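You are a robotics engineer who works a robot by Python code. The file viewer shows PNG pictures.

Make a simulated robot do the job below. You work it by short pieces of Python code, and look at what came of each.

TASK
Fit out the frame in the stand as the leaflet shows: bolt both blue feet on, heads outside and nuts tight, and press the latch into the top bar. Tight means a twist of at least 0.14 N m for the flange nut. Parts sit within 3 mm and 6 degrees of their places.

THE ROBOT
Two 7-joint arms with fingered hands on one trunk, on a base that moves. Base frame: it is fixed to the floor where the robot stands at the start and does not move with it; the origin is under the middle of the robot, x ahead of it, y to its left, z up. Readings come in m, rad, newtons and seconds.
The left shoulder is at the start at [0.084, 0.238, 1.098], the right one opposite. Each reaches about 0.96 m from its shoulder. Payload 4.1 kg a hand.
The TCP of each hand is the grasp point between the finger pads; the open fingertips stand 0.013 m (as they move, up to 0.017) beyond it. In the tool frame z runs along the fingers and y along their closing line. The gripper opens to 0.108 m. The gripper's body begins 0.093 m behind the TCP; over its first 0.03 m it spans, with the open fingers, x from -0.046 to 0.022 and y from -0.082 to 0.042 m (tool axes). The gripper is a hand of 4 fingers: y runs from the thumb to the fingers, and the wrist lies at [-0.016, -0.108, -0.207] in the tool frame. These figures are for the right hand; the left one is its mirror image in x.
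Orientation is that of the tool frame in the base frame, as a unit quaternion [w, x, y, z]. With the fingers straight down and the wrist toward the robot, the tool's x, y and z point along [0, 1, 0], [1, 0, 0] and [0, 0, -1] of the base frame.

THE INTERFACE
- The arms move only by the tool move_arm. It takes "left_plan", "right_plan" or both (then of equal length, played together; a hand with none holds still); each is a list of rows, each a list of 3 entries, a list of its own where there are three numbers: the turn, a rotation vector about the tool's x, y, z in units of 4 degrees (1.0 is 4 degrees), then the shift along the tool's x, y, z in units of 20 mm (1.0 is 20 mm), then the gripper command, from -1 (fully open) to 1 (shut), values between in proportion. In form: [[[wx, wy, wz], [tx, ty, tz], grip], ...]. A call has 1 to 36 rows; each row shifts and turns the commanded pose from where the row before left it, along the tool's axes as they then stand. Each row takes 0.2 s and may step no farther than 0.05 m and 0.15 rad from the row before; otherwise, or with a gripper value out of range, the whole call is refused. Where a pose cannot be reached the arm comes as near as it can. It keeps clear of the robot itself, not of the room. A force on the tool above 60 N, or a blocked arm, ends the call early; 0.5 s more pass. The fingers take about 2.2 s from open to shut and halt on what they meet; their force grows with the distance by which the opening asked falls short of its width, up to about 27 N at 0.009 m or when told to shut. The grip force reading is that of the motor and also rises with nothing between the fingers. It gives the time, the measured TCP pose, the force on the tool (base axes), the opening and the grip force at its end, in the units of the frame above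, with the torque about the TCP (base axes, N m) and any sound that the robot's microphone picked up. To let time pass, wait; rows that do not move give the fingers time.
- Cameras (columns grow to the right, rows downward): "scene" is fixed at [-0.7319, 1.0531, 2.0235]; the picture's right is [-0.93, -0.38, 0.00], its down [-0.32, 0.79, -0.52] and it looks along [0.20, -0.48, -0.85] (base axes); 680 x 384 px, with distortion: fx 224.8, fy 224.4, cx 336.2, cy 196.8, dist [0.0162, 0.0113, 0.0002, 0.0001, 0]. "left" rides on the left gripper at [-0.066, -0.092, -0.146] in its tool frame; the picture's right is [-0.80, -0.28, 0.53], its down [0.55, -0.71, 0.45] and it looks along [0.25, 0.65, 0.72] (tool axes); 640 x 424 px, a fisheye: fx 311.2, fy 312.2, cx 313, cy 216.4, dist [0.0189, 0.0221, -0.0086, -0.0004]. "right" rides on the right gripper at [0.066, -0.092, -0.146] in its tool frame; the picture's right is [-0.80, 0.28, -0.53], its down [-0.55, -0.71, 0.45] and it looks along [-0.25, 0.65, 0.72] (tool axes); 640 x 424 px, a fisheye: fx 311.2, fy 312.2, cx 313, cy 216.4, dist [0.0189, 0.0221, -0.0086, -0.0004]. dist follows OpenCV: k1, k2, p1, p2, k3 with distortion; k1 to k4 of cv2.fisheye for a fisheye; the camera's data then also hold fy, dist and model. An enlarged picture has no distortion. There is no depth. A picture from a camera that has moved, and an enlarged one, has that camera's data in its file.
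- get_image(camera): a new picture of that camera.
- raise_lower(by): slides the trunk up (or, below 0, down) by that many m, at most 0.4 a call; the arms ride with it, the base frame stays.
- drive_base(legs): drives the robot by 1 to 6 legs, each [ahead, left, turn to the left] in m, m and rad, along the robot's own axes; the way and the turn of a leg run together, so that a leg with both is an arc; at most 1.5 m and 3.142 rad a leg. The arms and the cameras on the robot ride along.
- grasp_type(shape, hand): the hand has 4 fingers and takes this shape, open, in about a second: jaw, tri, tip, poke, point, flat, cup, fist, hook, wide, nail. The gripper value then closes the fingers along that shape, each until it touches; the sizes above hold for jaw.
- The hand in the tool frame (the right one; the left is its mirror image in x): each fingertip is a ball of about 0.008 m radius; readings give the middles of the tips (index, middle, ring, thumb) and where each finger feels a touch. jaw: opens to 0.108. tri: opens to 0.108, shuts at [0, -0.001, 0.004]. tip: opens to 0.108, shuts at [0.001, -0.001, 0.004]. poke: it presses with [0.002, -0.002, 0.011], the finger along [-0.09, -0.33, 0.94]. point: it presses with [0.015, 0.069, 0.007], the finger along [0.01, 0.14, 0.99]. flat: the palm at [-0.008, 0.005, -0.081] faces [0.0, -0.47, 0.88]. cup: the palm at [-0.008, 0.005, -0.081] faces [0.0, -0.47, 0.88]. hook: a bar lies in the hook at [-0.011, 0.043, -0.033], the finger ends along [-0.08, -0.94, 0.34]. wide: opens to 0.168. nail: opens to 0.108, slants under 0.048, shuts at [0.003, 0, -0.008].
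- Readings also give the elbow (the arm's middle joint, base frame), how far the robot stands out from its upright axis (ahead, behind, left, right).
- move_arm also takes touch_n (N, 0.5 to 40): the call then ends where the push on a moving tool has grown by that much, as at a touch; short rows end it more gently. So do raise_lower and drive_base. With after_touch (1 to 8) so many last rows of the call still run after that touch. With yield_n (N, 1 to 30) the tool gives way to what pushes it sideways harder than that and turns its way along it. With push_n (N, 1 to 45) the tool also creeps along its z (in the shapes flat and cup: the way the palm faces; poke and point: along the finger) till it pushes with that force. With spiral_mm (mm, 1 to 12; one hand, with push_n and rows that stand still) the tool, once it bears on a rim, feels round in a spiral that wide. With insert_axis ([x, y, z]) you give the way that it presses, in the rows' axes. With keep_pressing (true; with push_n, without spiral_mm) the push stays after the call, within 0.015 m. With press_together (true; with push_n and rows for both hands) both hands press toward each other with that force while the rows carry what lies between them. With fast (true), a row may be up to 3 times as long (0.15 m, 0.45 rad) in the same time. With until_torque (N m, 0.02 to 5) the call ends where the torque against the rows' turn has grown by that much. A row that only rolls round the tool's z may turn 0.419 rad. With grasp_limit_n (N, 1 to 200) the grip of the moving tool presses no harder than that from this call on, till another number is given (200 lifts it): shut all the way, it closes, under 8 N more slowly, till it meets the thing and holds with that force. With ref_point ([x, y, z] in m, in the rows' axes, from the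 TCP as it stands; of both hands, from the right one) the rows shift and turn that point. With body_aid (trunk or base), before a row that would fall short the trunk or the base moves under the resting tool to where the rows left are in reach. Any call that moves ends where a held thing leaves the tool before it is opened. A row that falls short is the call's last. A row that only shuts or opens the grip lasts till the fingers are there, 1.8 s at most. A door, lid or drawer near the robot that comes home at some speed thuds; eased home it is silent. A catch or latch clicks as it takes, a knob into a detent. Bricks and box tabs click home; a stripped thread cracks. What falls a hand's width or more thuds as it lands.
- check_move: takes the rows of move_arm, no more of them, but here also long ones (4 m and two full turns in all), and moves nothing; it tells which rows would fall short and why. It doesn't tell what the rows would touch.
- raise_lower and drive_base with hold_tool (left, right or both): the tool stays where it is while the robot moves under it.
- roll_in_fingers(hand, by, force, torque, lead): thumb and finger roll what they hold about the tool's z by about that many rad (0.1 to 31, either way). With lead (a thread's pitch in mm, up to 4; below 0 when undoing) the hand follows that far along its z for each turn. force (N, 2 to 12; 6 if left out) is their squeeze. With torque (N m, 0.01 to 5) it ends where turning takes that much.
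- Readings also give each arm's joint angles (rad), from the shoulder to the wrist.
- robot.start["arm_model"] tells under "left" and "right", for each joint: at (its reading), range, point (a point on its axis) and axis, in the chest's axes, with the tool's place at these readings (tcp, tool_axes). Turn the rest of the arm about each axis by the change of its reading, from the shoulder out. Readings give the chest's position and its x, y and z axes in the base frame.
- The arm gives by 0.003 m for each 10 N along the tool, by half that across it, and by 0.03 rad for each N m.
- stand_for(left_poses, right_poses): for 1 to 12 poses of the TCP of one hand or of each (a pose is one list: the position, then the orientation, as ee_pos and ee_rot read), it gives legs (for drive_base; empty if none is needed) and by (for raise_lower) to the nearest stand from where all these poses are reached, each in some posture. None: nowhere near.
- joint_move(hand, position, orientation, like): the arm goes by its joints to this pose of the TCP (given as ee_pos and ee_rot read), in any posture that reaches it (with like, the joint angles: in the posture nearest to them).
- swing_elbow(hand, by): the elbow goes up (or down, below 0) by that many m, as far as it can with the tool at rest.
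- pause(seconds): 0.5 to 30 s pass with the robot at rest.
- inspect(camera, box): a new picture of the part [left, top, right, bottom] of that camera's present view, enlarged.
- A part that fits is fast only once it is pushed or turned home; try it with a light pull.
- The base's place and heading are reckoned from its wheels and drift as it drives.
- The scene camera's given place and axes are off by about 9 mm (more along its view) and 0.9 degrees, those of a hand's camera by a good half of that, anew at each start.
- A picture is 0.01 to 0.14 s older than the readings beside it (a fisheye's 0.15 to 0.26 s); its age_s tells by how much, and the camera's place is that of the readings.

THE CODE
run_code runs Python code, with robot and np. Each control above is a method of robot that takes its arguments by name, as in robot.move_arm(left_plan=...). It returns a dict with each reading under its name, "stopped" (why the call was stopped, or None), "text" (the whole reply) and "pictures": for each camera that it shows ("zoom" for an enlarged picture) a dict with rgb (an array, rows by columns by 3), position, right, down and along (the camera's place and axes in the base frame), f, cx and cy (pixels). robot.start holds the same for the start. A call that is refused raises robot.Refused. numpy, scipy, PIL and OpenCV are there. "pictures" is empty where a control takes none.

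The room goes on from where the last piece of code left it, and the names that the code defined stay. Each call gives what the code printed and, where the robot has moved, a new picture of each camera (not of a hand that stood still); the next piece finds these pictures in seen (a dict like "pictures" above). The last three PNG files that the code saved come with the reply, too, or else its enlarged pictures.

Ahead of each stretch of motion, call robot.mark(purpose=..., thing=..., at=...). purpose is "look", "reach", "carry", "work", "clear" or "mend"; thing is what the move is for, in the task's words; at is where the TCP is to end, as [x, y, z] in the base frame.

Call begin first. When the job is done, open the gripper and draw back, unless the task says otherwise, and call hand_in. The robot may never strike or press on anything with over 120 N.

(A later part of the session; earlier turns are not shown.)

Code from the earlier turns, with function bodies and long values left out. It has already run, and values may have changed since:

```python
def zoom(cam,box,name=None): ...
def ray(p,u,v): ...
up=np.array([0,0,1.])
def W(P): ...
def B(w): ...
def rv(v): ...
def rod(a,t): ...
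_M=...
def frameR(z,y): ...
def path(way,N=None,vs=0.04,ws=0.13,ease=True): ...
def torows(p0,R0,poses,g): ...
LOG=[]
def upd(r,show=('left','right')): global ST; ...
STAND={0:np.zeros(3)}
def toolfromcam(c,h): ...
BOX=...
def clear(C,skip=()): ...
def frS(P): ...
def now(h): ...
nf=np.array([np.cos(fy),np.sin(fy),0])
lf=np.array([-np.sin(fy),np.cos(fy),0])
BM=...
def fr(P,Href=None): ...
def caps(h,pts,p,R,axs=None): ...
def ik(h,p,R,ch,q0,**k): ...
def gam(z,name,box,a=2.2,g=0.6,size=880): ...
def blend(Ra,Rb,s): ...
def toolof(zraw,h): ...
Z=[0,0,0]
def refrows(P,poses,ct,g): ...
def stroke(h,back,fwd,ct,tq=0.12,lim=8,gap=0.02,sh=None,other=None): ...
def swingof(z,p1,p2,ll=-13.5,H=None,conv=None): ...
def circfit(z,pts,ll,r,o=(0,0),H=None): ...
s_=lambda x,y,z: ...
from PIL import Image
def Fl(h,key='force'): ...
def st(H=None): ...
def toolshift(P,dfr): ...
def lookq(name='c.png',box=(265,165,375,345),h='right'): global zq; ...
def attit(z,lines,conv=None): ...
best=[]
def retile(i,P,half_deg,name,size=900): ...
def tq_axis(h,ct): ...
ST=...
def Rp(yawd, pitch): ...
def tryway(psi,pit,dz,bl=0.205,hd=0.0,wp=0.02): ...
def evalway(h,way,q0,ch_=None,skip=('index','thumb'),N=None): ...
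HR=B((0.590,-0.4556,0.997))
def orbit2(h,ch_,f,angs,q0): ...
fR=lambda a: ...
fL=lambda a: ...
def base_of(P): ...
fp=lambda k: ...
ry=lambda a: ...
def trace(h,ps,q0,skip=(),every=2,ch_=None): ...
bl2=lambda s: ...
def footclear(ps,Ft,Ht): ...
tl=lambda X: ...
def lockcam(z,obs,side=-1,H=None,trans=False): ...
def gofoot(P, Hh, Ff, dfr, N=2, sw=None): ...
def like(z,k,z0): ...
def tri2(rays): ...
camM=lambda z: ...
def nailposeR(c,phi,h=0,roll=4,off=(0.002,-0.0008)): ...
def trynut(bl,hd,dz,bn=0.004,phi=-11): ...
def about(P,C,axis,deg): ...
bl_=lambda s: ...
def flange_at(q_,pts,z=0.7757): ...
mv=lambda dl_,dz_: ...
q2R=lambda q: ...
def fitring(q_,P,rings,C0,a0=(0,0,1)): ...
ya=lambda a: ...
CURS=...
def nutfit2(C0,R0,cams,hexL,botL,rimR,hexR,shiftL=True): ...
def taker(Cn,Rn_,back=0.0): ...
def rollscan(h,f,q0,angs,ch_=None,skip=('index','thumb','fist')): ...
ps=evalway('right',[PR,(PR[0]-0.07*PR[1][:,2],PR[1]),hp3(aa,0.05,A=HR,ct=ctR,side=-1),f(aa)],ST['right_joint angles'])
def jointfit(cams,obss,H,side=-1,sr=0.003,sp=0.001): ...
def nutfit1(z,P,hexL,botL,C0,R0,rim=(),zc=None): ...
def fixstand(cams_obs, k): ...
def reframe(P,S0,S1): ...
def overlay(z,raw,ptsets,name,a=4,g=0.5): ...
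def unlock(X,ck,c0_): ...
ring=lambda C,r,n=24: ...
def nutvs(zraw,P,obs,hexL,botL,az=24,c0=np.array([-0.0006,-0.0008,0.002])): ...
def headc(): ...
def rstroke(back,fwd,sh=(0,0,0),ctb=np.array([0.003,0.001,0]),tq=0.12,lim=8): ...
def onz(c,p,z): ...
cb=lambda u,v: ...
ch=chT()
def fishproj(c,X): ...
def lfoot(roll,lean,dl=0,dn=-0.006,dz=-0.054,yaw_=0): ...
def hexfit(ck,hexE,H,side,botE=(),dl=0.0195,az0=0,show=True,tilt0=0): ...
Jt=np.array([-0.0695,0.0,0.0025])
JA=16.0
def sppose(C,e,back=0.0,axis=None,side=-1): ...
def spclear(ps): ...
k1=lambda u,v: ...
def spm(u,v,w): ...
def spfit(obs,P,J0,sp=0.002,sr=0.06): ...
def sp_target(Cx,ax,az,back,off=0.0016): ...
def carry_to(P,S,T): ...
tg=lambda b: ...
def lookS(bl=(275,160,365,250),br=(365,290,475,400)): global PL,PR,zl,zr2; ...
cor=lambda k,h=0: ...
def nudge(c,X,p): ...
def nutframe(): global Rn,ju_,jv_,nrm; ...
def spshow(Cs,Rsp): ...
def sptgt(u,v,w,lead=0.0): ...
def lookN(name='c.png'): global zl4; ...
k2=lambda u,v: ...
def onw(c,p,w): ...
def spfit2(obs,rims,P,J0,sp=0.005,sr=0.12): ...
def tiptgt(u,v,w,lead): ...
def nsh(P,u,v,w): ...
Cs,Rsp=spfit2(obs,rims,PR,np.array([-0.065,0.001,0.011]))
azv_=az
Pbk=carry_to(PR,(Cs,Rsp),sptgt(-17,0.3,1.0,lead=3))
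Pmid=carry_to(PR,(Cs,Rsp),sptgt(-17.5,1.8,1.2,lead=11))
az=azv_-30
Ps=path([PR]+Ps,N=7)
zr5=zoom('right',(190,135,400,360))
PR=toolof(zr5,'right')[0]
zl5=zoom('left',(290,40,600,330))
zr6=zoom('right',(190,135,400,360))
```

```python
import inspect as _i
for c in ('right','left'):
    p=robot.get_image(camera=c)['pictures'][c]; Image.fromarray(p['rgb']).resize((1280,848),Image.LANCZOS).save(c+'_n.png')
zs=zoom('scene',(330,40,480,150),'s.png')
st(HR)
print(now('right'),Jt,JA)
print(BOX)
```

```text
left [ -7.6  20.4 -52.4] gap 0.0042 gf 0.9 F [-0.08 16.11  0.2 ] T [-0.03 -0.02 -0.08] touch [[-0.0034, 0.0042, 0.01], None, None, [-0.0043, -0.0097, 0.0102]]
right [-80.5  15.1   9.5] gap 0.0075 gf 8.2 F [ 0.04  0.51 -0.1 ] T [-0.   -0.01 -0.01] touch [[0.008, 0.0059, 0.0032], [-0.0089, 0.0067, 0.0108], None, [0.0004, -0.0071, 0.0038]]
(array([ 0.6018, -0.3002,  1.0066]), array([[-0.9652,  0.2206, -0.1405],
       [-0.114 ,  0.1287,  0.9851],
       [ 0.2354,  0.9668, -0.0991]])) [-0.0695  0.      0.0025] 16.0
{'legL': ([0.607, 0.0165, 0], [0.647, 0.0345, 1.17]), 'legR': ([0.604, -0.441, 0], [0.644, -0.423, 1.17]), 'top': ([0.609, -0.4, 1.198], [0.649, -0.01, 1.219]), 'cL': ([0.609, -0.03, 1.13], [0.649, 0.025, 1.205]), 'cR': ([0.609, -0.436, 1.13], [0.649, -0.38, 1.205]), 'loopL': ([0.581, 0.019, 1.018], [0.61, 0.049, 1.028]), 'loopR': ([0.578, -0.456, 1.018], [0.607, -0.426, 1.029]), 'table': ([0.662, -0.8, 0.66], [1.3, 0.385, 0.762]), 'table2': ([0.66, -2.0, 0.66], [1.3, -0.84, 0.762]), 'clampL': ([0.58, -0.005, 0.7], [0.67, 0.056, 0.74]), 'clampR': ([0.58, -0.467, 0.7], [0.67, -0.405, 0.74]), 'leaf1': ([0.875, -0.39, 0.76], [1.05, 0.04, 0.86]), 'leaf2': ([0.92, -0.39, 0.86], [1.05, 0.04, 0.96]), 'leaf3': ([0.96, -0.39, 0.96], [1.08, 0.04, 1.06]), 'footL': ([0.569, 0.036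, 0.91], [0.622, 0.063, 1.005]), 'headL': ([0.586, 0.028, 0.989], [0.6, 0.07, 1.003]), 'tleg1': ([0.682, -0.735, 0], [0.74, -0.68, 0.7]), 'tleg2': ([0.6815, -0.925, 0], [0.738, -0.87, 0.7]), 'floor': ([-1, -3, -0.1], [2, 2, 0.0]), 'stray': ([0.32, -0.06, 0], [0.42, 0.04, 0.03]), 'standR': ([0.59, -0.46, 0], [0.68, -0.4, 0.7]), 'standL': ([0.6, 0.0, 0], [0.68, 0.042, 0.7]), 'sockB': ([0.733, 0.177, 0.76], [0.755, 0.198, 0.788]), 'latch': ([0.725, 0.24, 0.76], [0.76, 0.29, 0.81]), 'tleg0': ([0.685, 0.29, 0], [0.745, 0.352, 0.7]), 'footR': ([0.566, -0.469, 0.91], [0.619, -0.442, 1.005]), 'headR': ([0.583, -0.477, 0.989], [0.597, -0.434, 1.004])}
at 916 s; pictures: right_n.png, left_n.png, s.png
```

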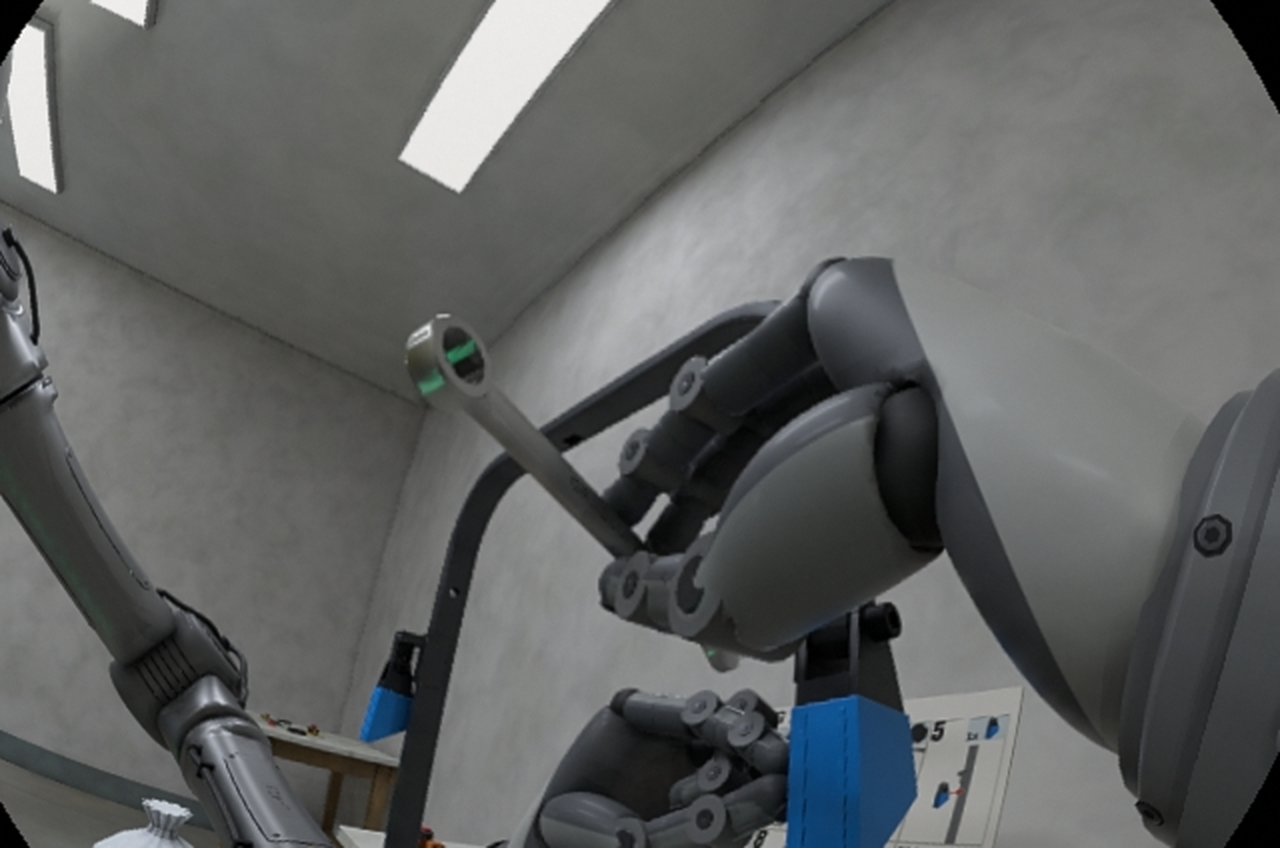

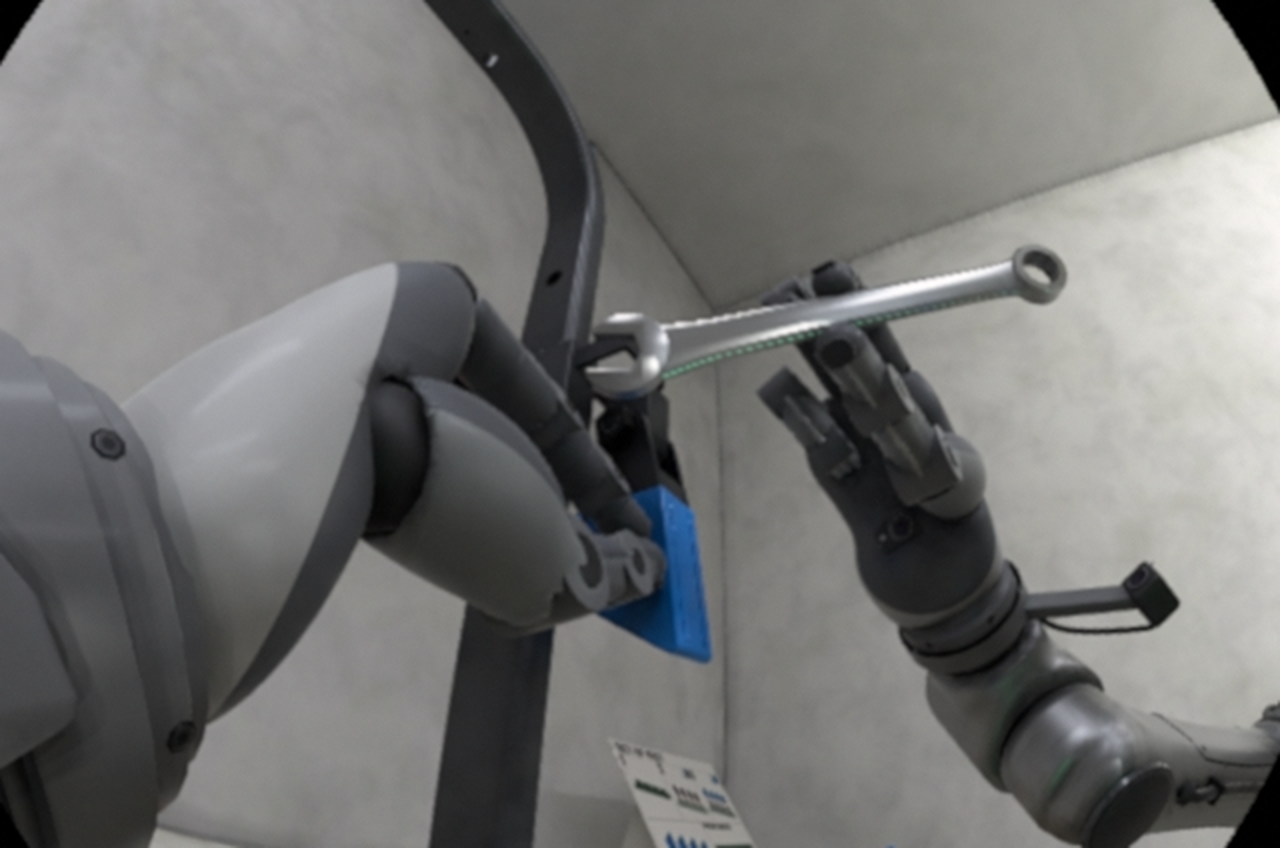

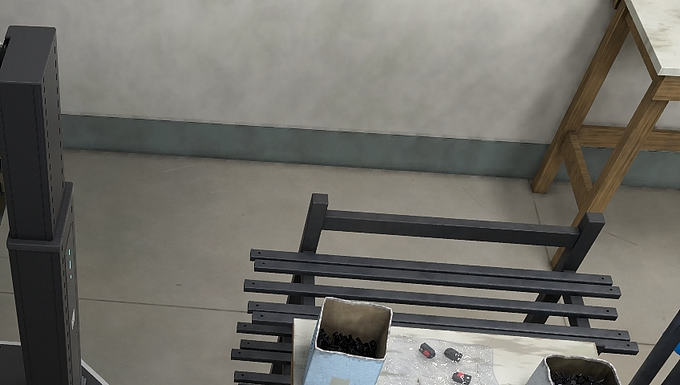

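```python
P0=now('right'); Rs=frameR(-up,nf)
way=[P0,(B(0.468,-0.478,1.002),P0[1]),(B(0.475,-0.56,0.985),blend(P0[1],Rs,0.35)),(B(0.56,-0.615,0.945),blend(P0[1],Rs,0.78)),(B(0.70,-0.605,0.875),Rs),(B(0.7288,-0.590,0.85),Rs)]
ps=evalway('right',way,ST['right_joint angles'])
best=(9,)
for i,(p,R) in enumerate(ps):
    for t in (25,45):
        s=R@np.array([np.cos(np.radians(t)),0,-np.sin(np.radians(t))]); c0=p+R@np.array([0.004,0,0.0035])
        c=clear({'sp':(c0-0.068*s,c0+0.08*s,0.014)})
        if i>1 and c[0]<best[0]: best=c+(i,t)
print(best,len(ps))
if best[0]>0.008 and len(ps)<=36:
    robot.mark(purpose='carry',thing='spanner',at=base_of(way[-1][0]))
    upd(robot.move_arm(right_plan=torows(*P0,ps,1)))
    print(LOG[-1].get('right_touch'))
```

```text
Traceback (most recent call last):
  File "code455", line 3, in <module>
    way=[P0,(B(0.468,-0.478,1.002),P0[1]),(B(0.475,-0.56,0.985),blend(P0[1],Rs,0.35)),(B(0.56,-0.615,0.945),blend(P0[1],Rs,0.78)),(B(0.70,-0.605,0.875),Rs),(B(0.7288,-0.590,0.85),Rs)]
             ~^^^^^^^^^^^^^^^^^^^^
TypeError: B() takes 1 positional argument but 3 were given
at 919 s; pictures: none, as the robot has not moved
```

```python
way=[P0,(B([0.468,-0.478,1.002]),P0[1]),(B([0.475,-0.56,0.985]),blend(P0[1],Rs,0.35)),(B([0.56,-0.615,0.945]),blend(P0[1],Rs,0.78)),(B([0.70,-0.605,0.875]),Rs),(B([0.7288,-0.590,0.85]),Rs)]
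ps=evalway('right',way,ST['right_joint angles'])
best=(9,)
for i,(p,R) in enumerate(ps):
    for t in (25,45):
        s=R@np.array([np.cos(np.radians(t)),0,-np.sin(np.radians(t))]); c0=p+R@np.array([0.004,0,0.0035])
        c=clear({'sp':(c0-0.068*s,c0+0.08*s,0.014)})
        if i>1 and c[0]<best[0]: best=c+(i,t)
print(best,len(ps))
if best[0]>0.008 and len(ps)<=36:
    robot.mark(purpose='carry',thing='spanner',at=base_of(way[-1][0]))
    upd(robot.move_arm(right_plan=torows(*P0,ps,1)))
    print(LOG[-1].get('right_touch'))
```

```text
right 20 err 0.000 margin 0.06 [ 0.6   1.62 -0.84  2.46  0.53 -0.6   1.44] clear (np.float64(0.029), 'cam', 'footR') 19 qend [ 1.04  1.   -1.09  1.84  0.79 -1.22  1.16] elbow [ 0.38 -0.84  1.04]
(np.float64(0.022), 'sp', 'table', 19, 45) 20
t 924.6 stopped: None
left W [ 0.5721 -0.4123  0.9446] F(W) [-0.5093 15.8158  0.    ] T(W) [-0.0243 -0.0144 -0.04  ] gap 0.0043 gf 0.1 elbowW [0.3601 0.0562 0.9204] q [0.897, 0.62, -1.389, 1.712, 1.011, 0.953, 0.449]
right W [ 0.7233 -0.5633  0.8505] F(W) [-0.2394  0.6802 -0.6   ] T(W) [ 0.0122  0.0072 -0.02  ] gap 0.0071 gf 8.1 elbowW [ 0.3761 -0.8313  1.0564] q [1.079, 1.028, -1.147, 1.859, 0.801, -1.196, 1.194]
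  > left_touch: [[-0.0037, 0.0053, 0.0113], -, -, [-0.0035, -0.01, 0.0101]]
  > right_touch: [[0.0089, 0.0073, 0.0041], [-0.0055, 0.0028, 0.0112], -, [0.002, -0.0056, 0.0036]]
  > right joints allow a turn about the tool's z of: [2.269, -2.443]
[[0.0089, 0.0073, 0.0041], [-0.0055, 0.0028, 0.0112], None, [0.002, -0.0056, 0.0036]]
at 925 s; pictures: scene, right
```

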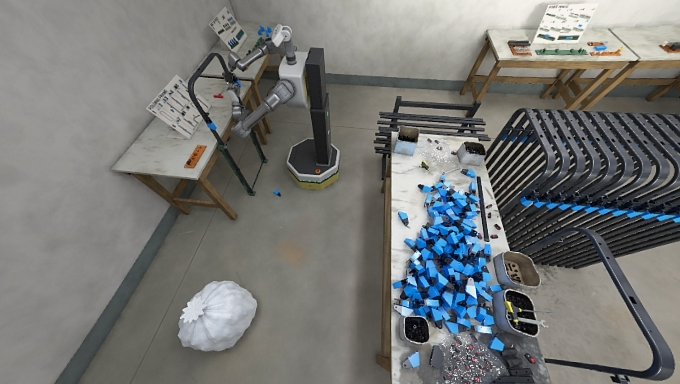

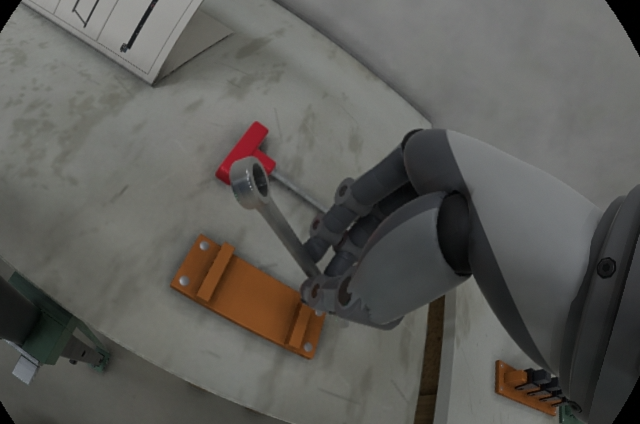

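```python
z=zoom('right',(200,140,360,300),'a.png'); P0,c=toolof(z,'right')
o,d=ray(c,254,181); pc,Rc=toolfromcam(c,'right'); ot,dt=Rc.T@(o-pc),Rc.T@d
for L in (0.10,0.11,0.12,0.13,0.14): 
    X=ot+dt*L; print(L,(X*1000).round(1),np.linalg.norm(X-np.array([0.005,0,0.0035])).round(4))
for px in [(229,246),(205,298),(314,290),(297,346),(201,235),(171,283),(313,358)]:
    o,d=ray(c,*px); o2,_=frS((o,np.eye(3))); d2=rod(up,STAND[CURS][2])@d
    print(px,[W(o2+d2*(zz-o2[2])/d2[2]).round(3) for zz in (0.78,0.769)])
print(W(P0[0]))
for t in (0,10,15,20):
    R=Rs@rv(np.array([0,-np.radians(t),0])); p=B([0.731,-0.598,0.80])
    q,e,pts=ik('right',p,R,ch,np.array(ST['right_joint angles']),it=20,wpost=0.02); print(t,W(R[:,0]).round(2),round(e,4),q.round(2),clear(caps('right',pts,p,R),('index','thumb','hand')))
```

```text
0.1 [ 63.  -26.  -71.4] 0.0982
0.11 [ 62.7 -19.4 -63.9] 0.0908
0.12 [ 62.3 -12.8 -56.4] 0.0839
0.13 [ 62.   -6.2 -48.8] 0.0777
0.14 [ 61.7   0.4 -41.3] 0.0723
(229, 246) [array([ 0.756, -0.546,  0.78 ]), array([ 0.762, -0.547,  0.769])]
(205, 298) [array([ 0.709, -0.548,  0.78 ]), array([ 0.713, -0.55 ,  0.769])]
(314, 290) [array([ 0.762, -0.627,  0.78 ]), array([ 0.768, -0.633,  0.769])]
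(297, 346) [array([ 0.71 , -0.629,  0.78 ]), array([ 0.714, -0.634,  0.769])]
(201, 235) [array([ 0.751, -0.523,  0.78 ]), array([ 0.757, -0.522,  0.769])]
(171, 283) [array([ 0.706, -0.522,  0.78 ]), array([ 0.709, -0.522,  0.769])]
(313, 358) [array([ 0.706, -0.646,  0.78 ]), array([ 0.71 , -0.652,  0.769])]
[ 0.7277 -0.5922  0.8505]
0 [0.01 1.   0.  ] 0.0 [ 0.99  0.98 -1.15  1.78  0.71 -1.13  1.18] (np.float64(0.038), 'cam', 'footR')
10 [ 0.01  0.98 -0.17] 0.0 [ 1.05  0.93 -1.23  1.78  0.65 -1.27  1.16] (np.float64(0.012), 'cam', 'footR')
15 [ 0.01  0.97 -0.26] 0.0 [ 1.08  0.9  -1.26  1.77  0.61 -1.34  1.15] (np.float64(0.001), 'cam', 'footR')
20 [ 0.01  0.94 -0.34] 0.0 [ 1.1   0.87 -1.3   1.75  0.59 -1.41  1.14] (np.float64(-0.008), 'cam', 'footR')
at 928 s; pictures: a.png
```

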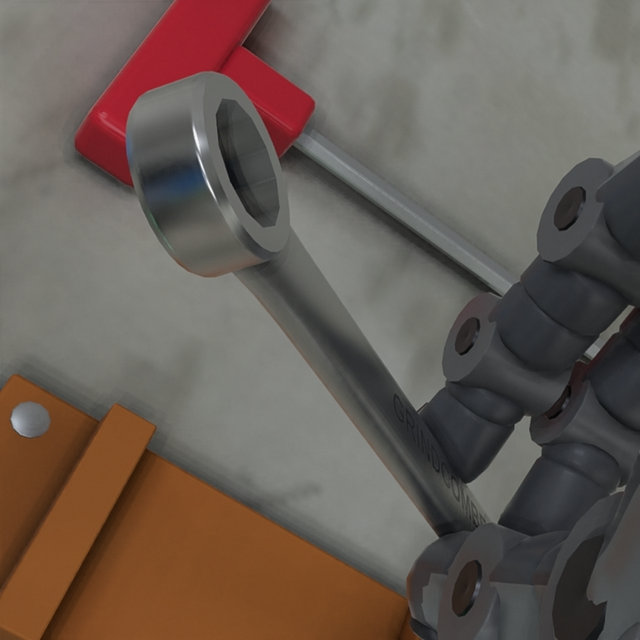

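```python
R1=rod(up,np.radians(-6))@Rs@rv(np.array([0,-np.radians(10),0]))
print(W(R1[:,0]))
pa=B([0.733,-0.601,0.826]); pb=B([0.733,-0.601,0.797])
print(clear(caps('right',ik('right',pb,R1,ch,np.array(ST['right_joint angles']),it=20,wpost=0.02)[2],pb,R1),('index','thumb')))
robot.mark(purpose='carry',thing='spanner',at=base_of(pb))
ps=path([P0,(pa,R1)],N=4,ease=False)+path([(pa,R1),(pb,R1)],N=10,ease=False)
upd(robot.move_arm(right_plan=torows(*P0,ps,1),touch_n=1.5),('right',))
z=zoom('right',(180,150,400,370),'a.png')
```

```text
[ 0.1103  0.9786 -0.1736]
(np.float64(0.013), 'cam', 'footR')
t 931.9 stopped: None
right W [ 0.729  -0.5711  0.798 ] F(W) [-1.6017 -0.2109  0.5   ] T(W) [-0.0122 -0.0072 -0.02  ] gap 0.0064 gf 0.1 elbowW [ 0.3947 -0.8002  1.0271] q [1.068, 0.915, -1.246, 1.77, 0.639, -1.337, 1.267]
  > left_touch: [[-0.0036, 0.005, 0.0111], -, -, [-0.0036, -0.0102, 0.0099]]
  > right joints allow a turn about the tool's z of: [0.524, -2.269]
at 932 s; pictures: scene, right, a.png
```

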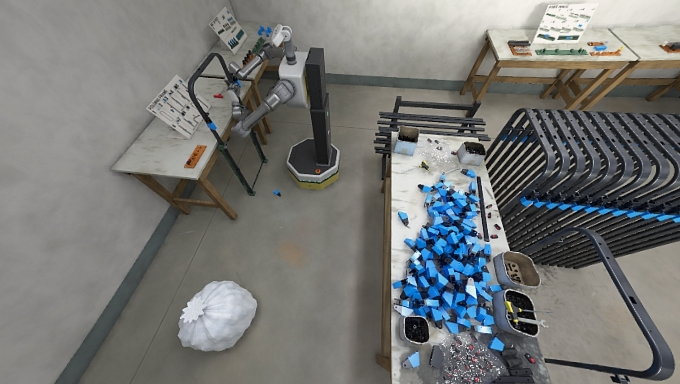

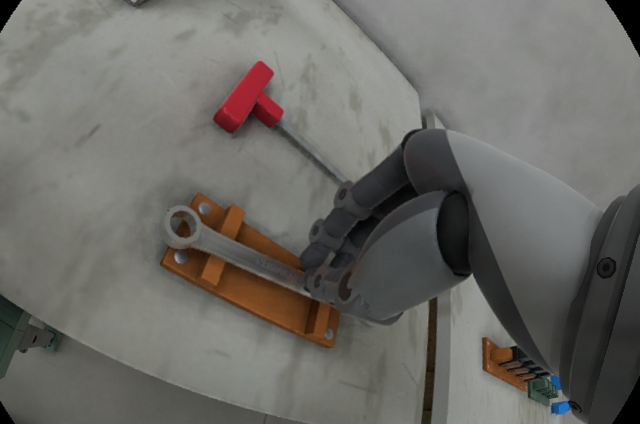

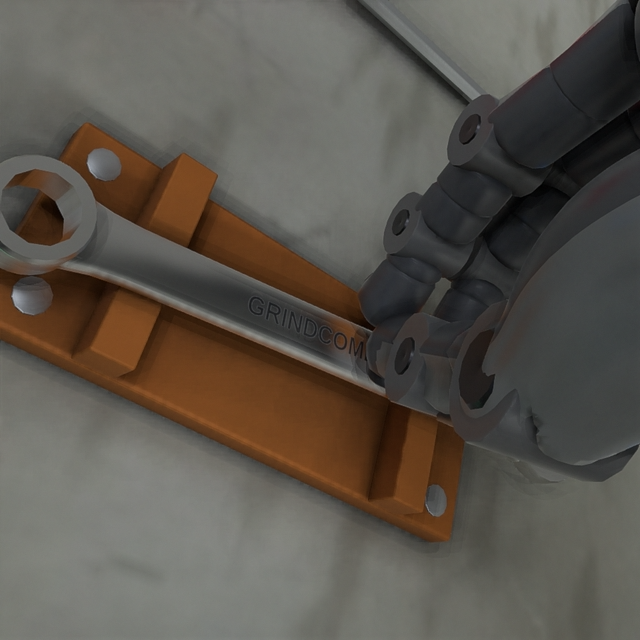

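```python
def sidep(H,phi,yaw,out=0.0185,back=0.0,h='right',zc=0.004,dz=-0.001):
    s=-1 if h=='right' else 1      # outward along l
    z=np.cos(np.radians(phi))*nf-np.sin(np.radians(phi))*up; y=np.sin(np.radians(phi))*nf+np.cos(np.radians(phi))*up
    R=frameR(z*np.cos(np.radians(yaw))-s*lf*np.sin(np.radians(yaw)),y)
    C=H+s*out*lf+dz*up
    return C-R@np.array([0.001*(1 if h=='right' else -1),-0.001,zc])-back*z,R
q=np.array(ST['right_joint angles'])
for yaw in (10,25):
    qq=q.copy()
    for phi in (100,80,60,40,20,0,-20):
        p,R=sidep(HR,phi,yaw)
        qq,e,pts=ik('right',p,R,ch,qq,it=60,wpost=0.05); qq,e,pts=ik('right',p,R,ch,qq,it=10)
        rng=_M['right']['rng']
        print(yaw,phi,round(e,4),qq.round(2),'m %.2f'%np.minimum(qq-rng[:,0],rng[:,1]-qq).min(),W(pts[3]).round(2),clear(caps('right',pts,p,R),('index','thumb')))
print(rng)
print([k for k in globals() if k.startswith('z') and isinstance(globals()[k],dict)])
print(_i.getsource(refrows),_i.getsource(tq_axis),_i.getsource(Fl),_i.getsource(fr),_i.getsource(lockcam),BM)
```

```text
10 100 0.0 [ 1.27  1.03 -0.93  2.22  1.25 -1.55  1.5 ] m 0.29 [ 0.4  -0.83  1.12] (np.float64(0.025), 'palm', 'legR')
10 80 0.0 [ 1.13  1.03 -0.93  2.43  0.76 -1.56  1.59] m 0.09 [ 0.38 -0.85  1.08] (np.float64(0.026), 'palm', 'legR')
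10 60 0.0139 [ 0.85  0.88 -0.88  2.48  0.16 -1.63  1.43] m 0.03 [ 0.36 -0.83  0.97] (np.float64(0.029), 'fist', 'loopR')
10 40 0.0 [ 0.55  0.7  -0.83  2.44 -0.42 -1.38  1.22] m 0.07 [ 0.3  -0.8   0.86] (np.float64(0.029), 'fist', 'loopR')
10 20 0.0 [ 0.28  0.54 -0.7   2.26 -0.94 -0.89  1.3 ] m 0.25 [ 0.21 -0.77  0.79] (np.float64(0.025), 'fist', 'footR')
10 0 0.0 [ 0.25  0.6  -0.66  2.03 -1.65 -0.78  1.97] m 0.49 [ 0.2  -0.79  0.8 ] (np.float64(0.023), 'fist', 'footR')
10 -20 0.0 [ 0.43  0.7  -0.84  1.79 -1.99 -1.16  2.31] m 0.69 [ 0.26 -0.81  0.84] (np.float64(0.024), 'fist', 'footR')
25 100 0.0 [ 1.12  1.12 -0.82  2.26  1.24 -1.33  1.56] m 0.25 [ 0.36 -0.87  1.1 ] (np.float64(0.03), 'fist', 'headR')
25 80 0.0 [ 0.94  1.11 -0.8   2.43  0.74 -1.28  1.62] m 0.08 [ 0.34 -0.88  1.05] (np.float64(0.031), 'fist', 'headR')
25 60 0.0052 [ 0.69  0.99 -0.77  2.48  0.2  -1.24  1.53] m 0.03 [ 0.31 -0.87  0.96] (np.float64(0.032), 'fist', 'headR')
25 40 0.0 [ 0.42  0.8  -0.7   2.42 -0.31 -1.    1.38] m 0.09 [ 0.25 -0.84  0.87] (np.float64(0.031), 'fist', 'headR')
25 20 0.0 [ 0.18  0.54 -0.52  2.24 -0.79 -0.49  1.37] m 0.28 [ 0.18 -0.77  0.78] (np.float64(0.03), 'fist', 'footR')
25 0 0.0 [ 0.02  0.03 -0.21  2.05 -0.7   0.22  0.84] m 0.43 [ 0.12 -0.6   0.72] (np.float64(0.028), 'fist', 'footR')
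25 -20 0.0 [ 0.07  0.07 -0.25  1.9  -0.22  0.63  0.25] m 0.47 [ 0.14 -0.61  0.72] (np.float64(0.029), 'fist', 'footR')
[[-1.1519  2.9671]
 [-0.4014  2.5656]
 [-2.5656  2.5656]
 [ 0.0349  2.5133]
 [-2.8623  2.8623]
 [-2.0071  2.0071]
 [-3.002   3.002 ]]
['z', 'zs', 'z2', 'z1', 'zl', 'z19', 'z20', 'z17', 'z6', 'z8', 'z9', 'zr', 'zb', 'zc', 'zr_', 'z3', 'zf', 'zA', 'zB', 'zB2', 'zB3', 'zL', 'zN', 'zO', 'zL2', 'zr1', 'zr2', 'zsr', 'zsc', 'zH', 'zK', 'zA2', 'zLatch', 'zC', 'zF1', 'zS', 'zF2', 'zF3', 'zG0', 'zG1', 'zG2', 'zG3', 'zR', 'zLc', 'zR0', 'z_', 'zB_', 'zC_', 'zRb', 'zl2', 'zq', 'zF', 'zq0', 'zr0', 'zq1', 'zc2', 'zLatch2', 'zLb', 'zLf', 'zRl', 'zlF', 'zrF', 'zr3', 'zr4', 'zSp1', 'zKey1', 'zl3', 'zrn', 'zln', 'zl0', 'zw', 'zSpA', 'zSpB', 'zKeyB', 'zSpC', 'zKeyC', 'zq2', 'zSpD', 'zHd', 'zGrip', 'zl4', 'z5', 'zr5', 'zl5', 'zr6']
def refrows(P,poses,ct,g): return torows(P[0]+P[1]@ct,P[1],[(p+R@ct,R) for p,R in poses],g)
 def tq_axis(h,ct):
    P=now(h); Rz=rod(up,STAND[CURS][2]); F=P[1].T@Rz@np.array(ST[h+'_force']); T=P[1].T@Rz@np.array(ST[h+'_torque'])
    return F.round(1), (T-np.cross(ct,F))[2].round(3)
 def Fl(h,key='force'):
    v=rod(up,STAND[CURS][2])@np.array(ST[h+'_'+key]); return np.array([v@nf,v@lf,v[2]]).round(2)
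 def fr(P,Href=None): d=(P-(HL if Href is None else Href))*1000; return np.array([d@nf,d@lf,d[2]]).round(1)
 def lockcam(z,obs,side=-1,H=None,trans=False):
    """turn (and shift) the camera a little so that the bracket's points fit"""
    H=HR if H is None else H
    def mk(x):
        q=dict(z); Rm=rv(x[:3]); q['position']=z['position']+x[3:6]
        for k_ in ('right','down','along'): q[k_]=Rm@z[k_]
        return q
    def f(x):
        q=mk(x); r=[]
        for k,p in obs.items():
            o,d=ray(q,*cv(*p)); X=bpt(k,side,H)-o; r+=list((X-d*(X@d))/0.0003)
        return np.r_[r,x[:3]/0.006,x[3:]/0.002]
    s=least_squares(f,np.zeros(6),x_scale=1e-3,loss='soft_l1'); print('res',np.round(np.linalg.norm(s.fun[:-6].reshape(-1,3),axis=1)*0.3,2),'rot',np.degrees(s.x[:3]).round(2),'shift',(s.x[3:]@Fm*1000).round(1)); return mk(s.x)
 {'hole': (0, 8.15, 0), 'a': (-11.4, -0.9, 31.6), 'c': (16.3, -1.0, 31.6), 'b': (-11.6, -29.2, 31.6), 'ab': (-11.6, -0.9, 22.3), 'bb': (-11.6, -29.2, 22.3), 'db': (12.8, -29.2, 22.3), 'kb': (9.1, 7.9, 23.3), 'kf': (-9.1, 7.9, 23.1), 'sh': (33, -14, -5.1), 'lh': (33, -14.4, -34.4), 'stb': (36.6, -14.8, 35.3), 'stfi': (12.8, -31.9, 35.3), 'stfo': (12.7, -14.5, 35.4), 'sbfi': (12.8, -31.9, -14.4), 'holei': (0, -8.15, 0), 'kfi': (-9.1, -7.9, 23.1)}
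at 932 s; pictures: none, as the robot has not moved
```

```python
ims=[]
for k in ['zHd','zRb','zR','zrF','zr3','zr4']:
    z_=globals()[k]; a=z_['rgb'].astype(float)/255; a=np.clip(a*2.2,0,1)**0.6
    im=Image.fromarray((a*255).astype(np.uint8)).resize((560,560)); ims.append(im); print(k,z_['rgb'].shape,W(z_['position']).round(3))
M=Image.new('RGB',(1680,1120))
for i,im in enumerate(ims): M.paste(im,(560*(i%3),560*(i//3)))
M.save('a.png')
```

```text
zHd (640, 640, 3) [ 0.567 -0.598  1.107]
zRb (640, 640, 3) [ 0.411 -0.72   0.955]
zR (640, 640, 3) [ 0.494 -0.107  0.902]
zrF (640, 640, 3) [ 0.518 -0.669  0.905]
zr3 (640, 640, 3) [ 0.465 -0.577  0.897]
zr4 (640, 640, 3) [ 0.465 -0.576  0.898]
at 932 s; pictures: a.png
```

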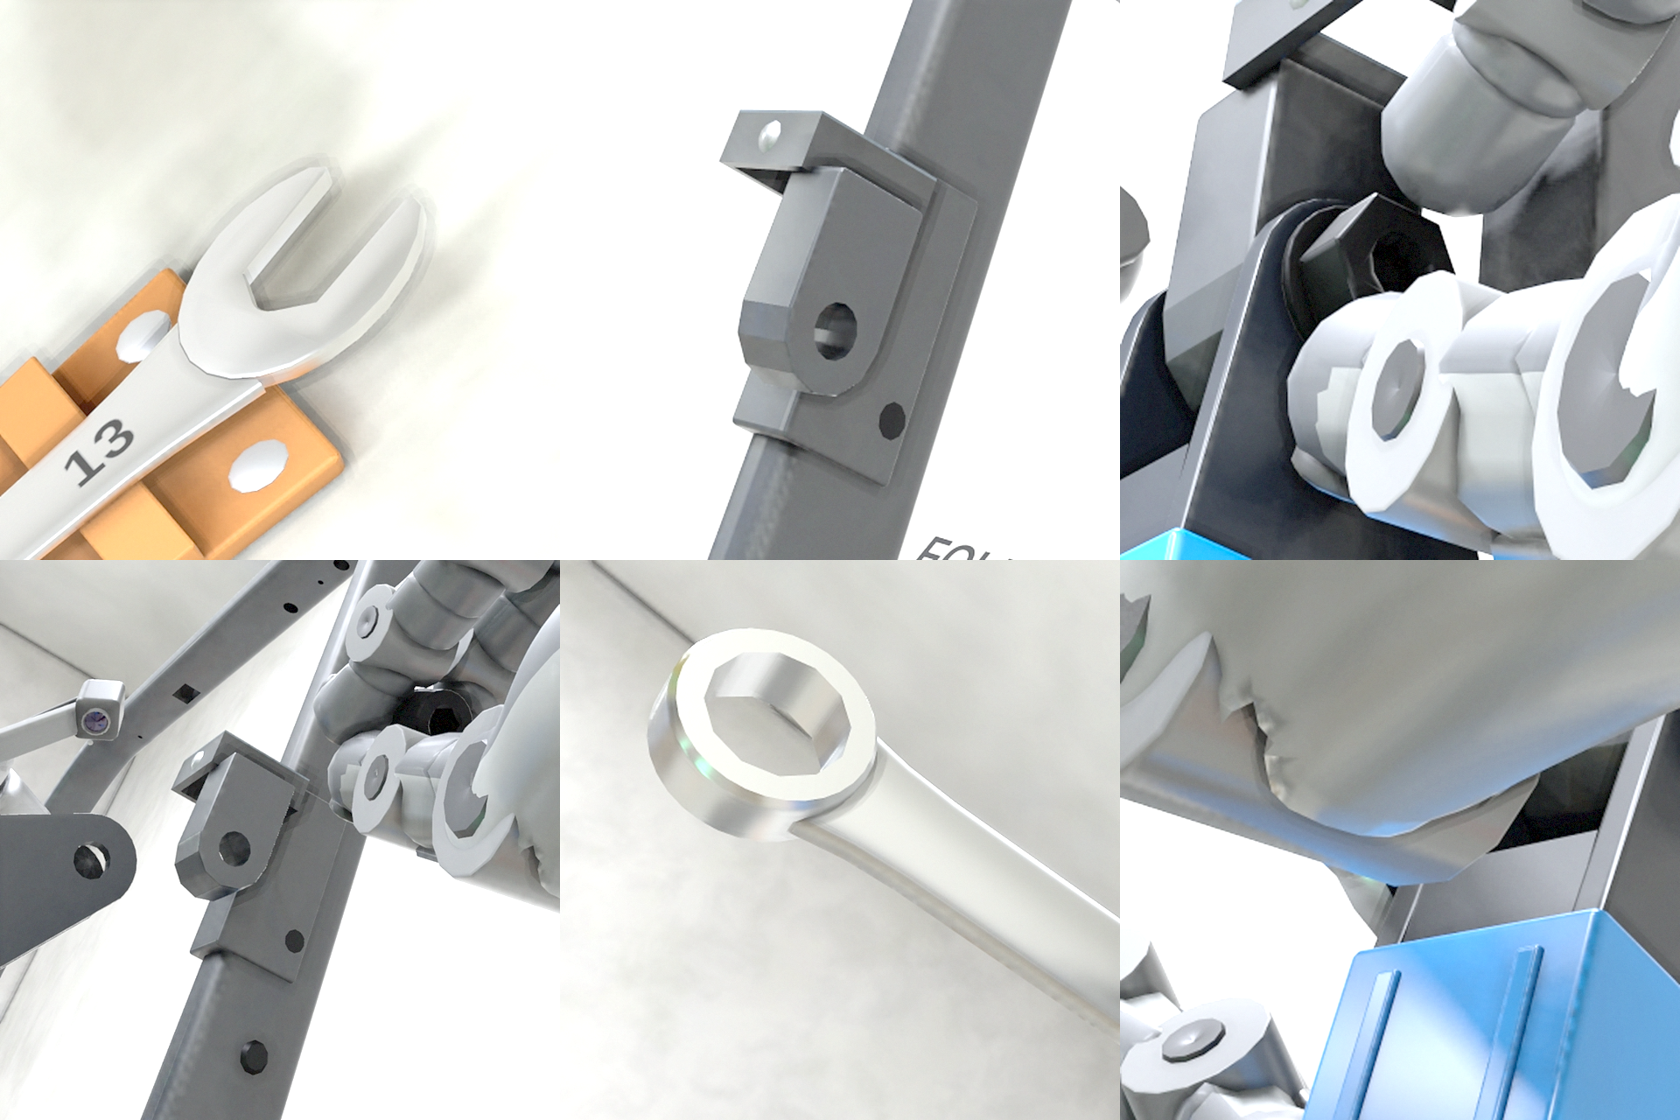

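```python
P0=now('right')
Pp=sidep(HR,85,22,back=0.0); pre=(Pp[0]-0.04*Pp[1][:,2],Pp[1])
way=[P0,(B([0.73,-0.612,0.84]),blend(P0[1],Pp[1],0.3)),(B([0.68,-0.59,0.97]),blend(P0[1],Pp[1],0.9)),(B([0.62,-0.53,1.04]),Pp[1]),pre]
ps=evalway('right',way,ST['right_joint angles'])
qq=np.array(ST['right_joint angles'])
for phi in (85,100,115,130,145):
    p,R=sidep(HR,phi,22); qq,e,pts=ik('right',p,R,ch,qq,it=60,wpost=0.02); qq,e,pts=ik('right',p,R,ch,qq,it=10)
    print(phi,round(e,4),qq.round(2),'m %.2f'%np.minimum(qq-rng[:,0],rng[:,1]-qq).min(),W(pts[3]).round(2),clear(caps('right',pts,p,R),('index','thumb')))
rows=torows(*P0,ps,np.linspace(0.9,0.2,len(ps)))
print(robot.check_move(right_plan=rows)['text'])
```

```text
right 12 err 0.000 margin 0.11 [ 1.1   1.18 -0.79  2.4   1.01 -1.33  1.59] clear (np.float64(0.021), 'cam', 'footR') 0 qend [ 1.1   1.18 -0.79  2.4   1.01 -1.33  1.59] elbow [ 0.34 -0.89  1.1 ]
85 0.0 [ 1.05  1.12 -0.85  2.4   0.88 -1.32  1.62] m 0.12 [ 0.35 -0.88  1.08] (np.float64(0.031), 'fist', 'headR')
100 0.0 [ 1.16  1.1  -0.84  2.25  1.25 -1.37  1.55] m 0.26 [ 0.37 -0.86  1.1 ] (np.float64(0.03), 'fist', 'headR')
115 0.0 [ 1.25  1.06 -0.87  2.07  1.55 -1.45  1.47] m 0.45 [ 0.39 -0.84  1.12] (np.float64(0.023), 'cam', 'legR')
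130 0.0 [ 1.31  1.   -0.9   1.85  1.79 -1.56  1.4 ] m 0.45 [ 0.41 -0.82  1.13] (np.float64(0.012), 'cam', 'cR')
145 0.0 [ 1.36  0.91 -0.94  1.62  1.98 -1.7   1.35] m 0.30 [ 0.43 -0.79  1.13] (np.float64(0.021), 'cam', 'legR')
every row is in reach
right fingertips at the last pose, as now bent (base frame): [[0.677, -0.3, 1.035], [0.68, -0.318, 1.029], [0.68, -0.363, 1.089], [0.67, -0.309, 1.033]]
at 936 s; pictures: scene, right
```

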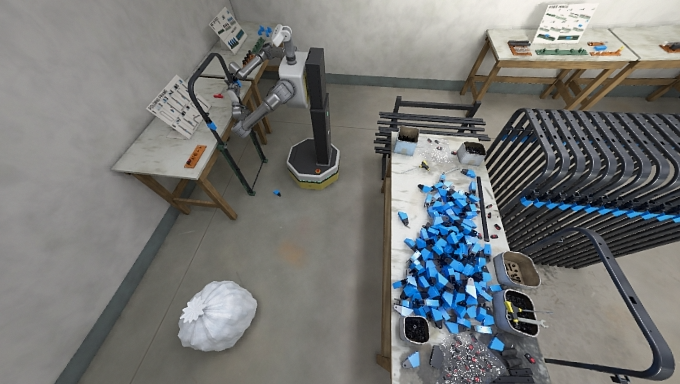

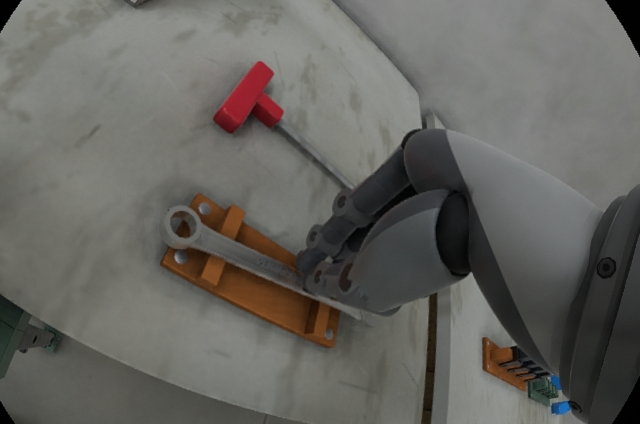

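```python
robot.mark(purpose='reach',thing='right bolt head',at=base_of(pre[0]))
upd(robot.move_arm(right_plan=rows),('right',))
upd(robot.grasp_type(shape='tip',hand='right'))
zr=zoom('right',(230,200,390,360)); PR=toolof(zr,'right')[0]
gam(zr,'a.png',[0,0,640,640],a=2.2,g=0.6,size=960)
zl=zoom('left',(260,170,400,340)); gam(zl,'b.png',[0,0,640,640],a=2.2,g=0.6,size=960)
print(fr(PR[0],HR))
```

```text
t 939.0 stopped: None
right W [ 0.5792 -0.4663  1.0346] F(W) [-0.3173 -0.4351  0.3   ] T(W) [-0.0241  0.0268  0.02  ] gap 0.0407 gf 0.1 elbowW [ 0.3386 -0.8735  1.1257] q [1.152, 1.23, -0.873, 2.421, 0.998, -1.276, 1.628]
  > left_touch: [[-0.0053, 0.0057, 0.0115], -, -, [-0.004, -0.0123, 0.0119]]
  > right joints allow a turn about the tool's z of: [1.571, -4.363]
t 940.0 stopped: None
left W [ 0.572  -0.4122  0.9446] F(W) [-1.3339 15.8196  0.2   ] T(W) [ 0.0291 -0.0074 -0.1   ] gap 0.0049 gf 0.2 elbowW [0.3611 0.0573 0.9244] q [0.897, 0.62, -1.393, 1.709, 1.011, 0.955, 0.45]
right W [ 0.5793 -0.4664  1.0342] F(W) [-0.1957 -0.3629 -0.7   ] T(W) [-0.0291  0.0074 -0.01  ] gap 0.1078 gf 0.0 elbowW [ 0.3386 -0.8735  1.1257] q [1.152, 1.23, -0.873, 2.419, 0.998, -1.276, 1.627]
  > left_touch: [[-0.0048, 0.0068, 0.0118], -, -, [-0.0034, -0.0118, 0.0126]]
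[ -4.1 -35.9  36.7]
at 941 s; pictures: scene, right, a.png, b.png
```

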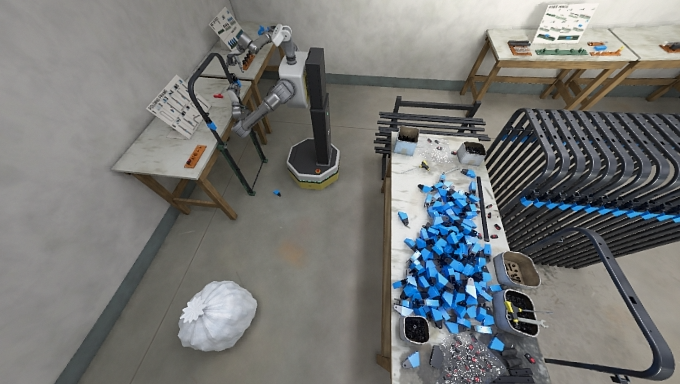

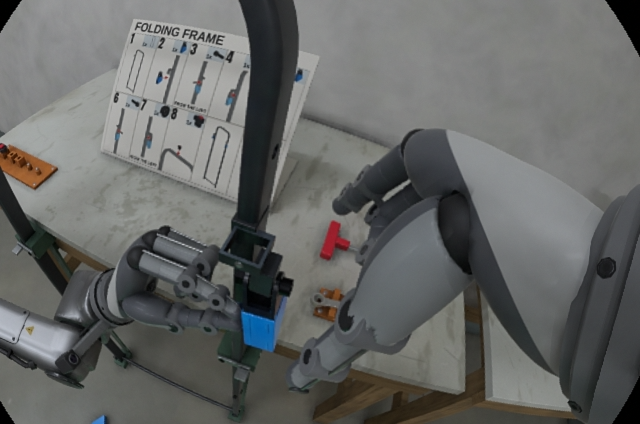

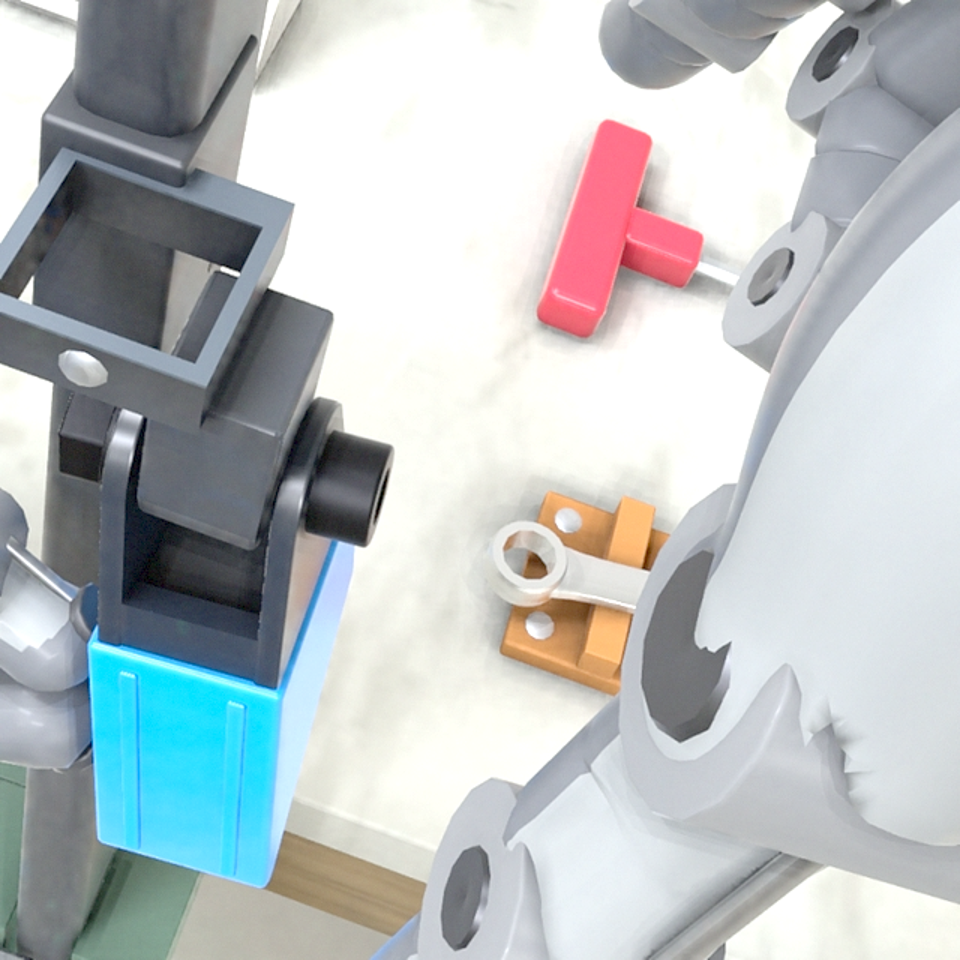

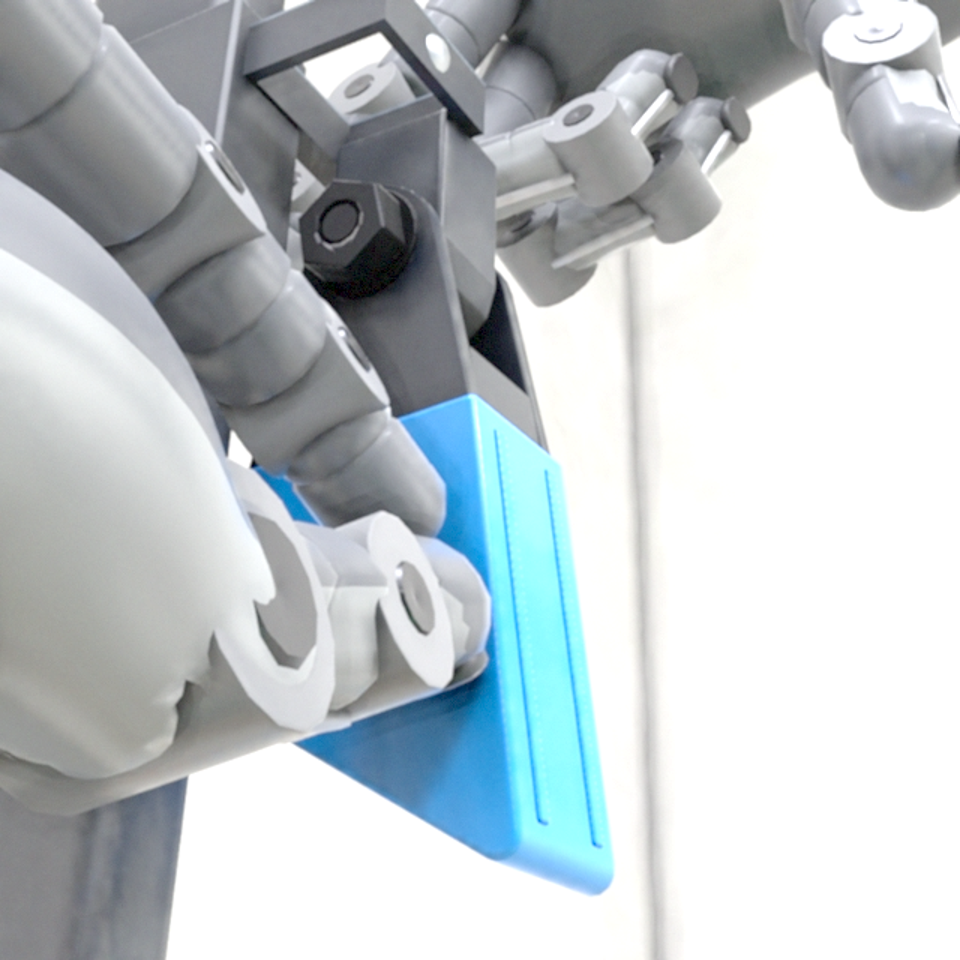

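```python
zr=zoom('right',(205,215,315,325)); PR=toolof(zr,'right')[0]
gam(zr,'a.png',[0,0,640,640],a=2.2,g=0.6,size=960)
zLf2=zoom('right',(95,15,325,215)); Image.fromarray(zLf2['rgb']).resize((1400,int(1400*zLf2['rgb'].shape[0]/zLf2['rgb'].shape[1])),Image.LANCZOS).save('b.png')
```

```text
at 945 s; pictures: a.png, b.png
```

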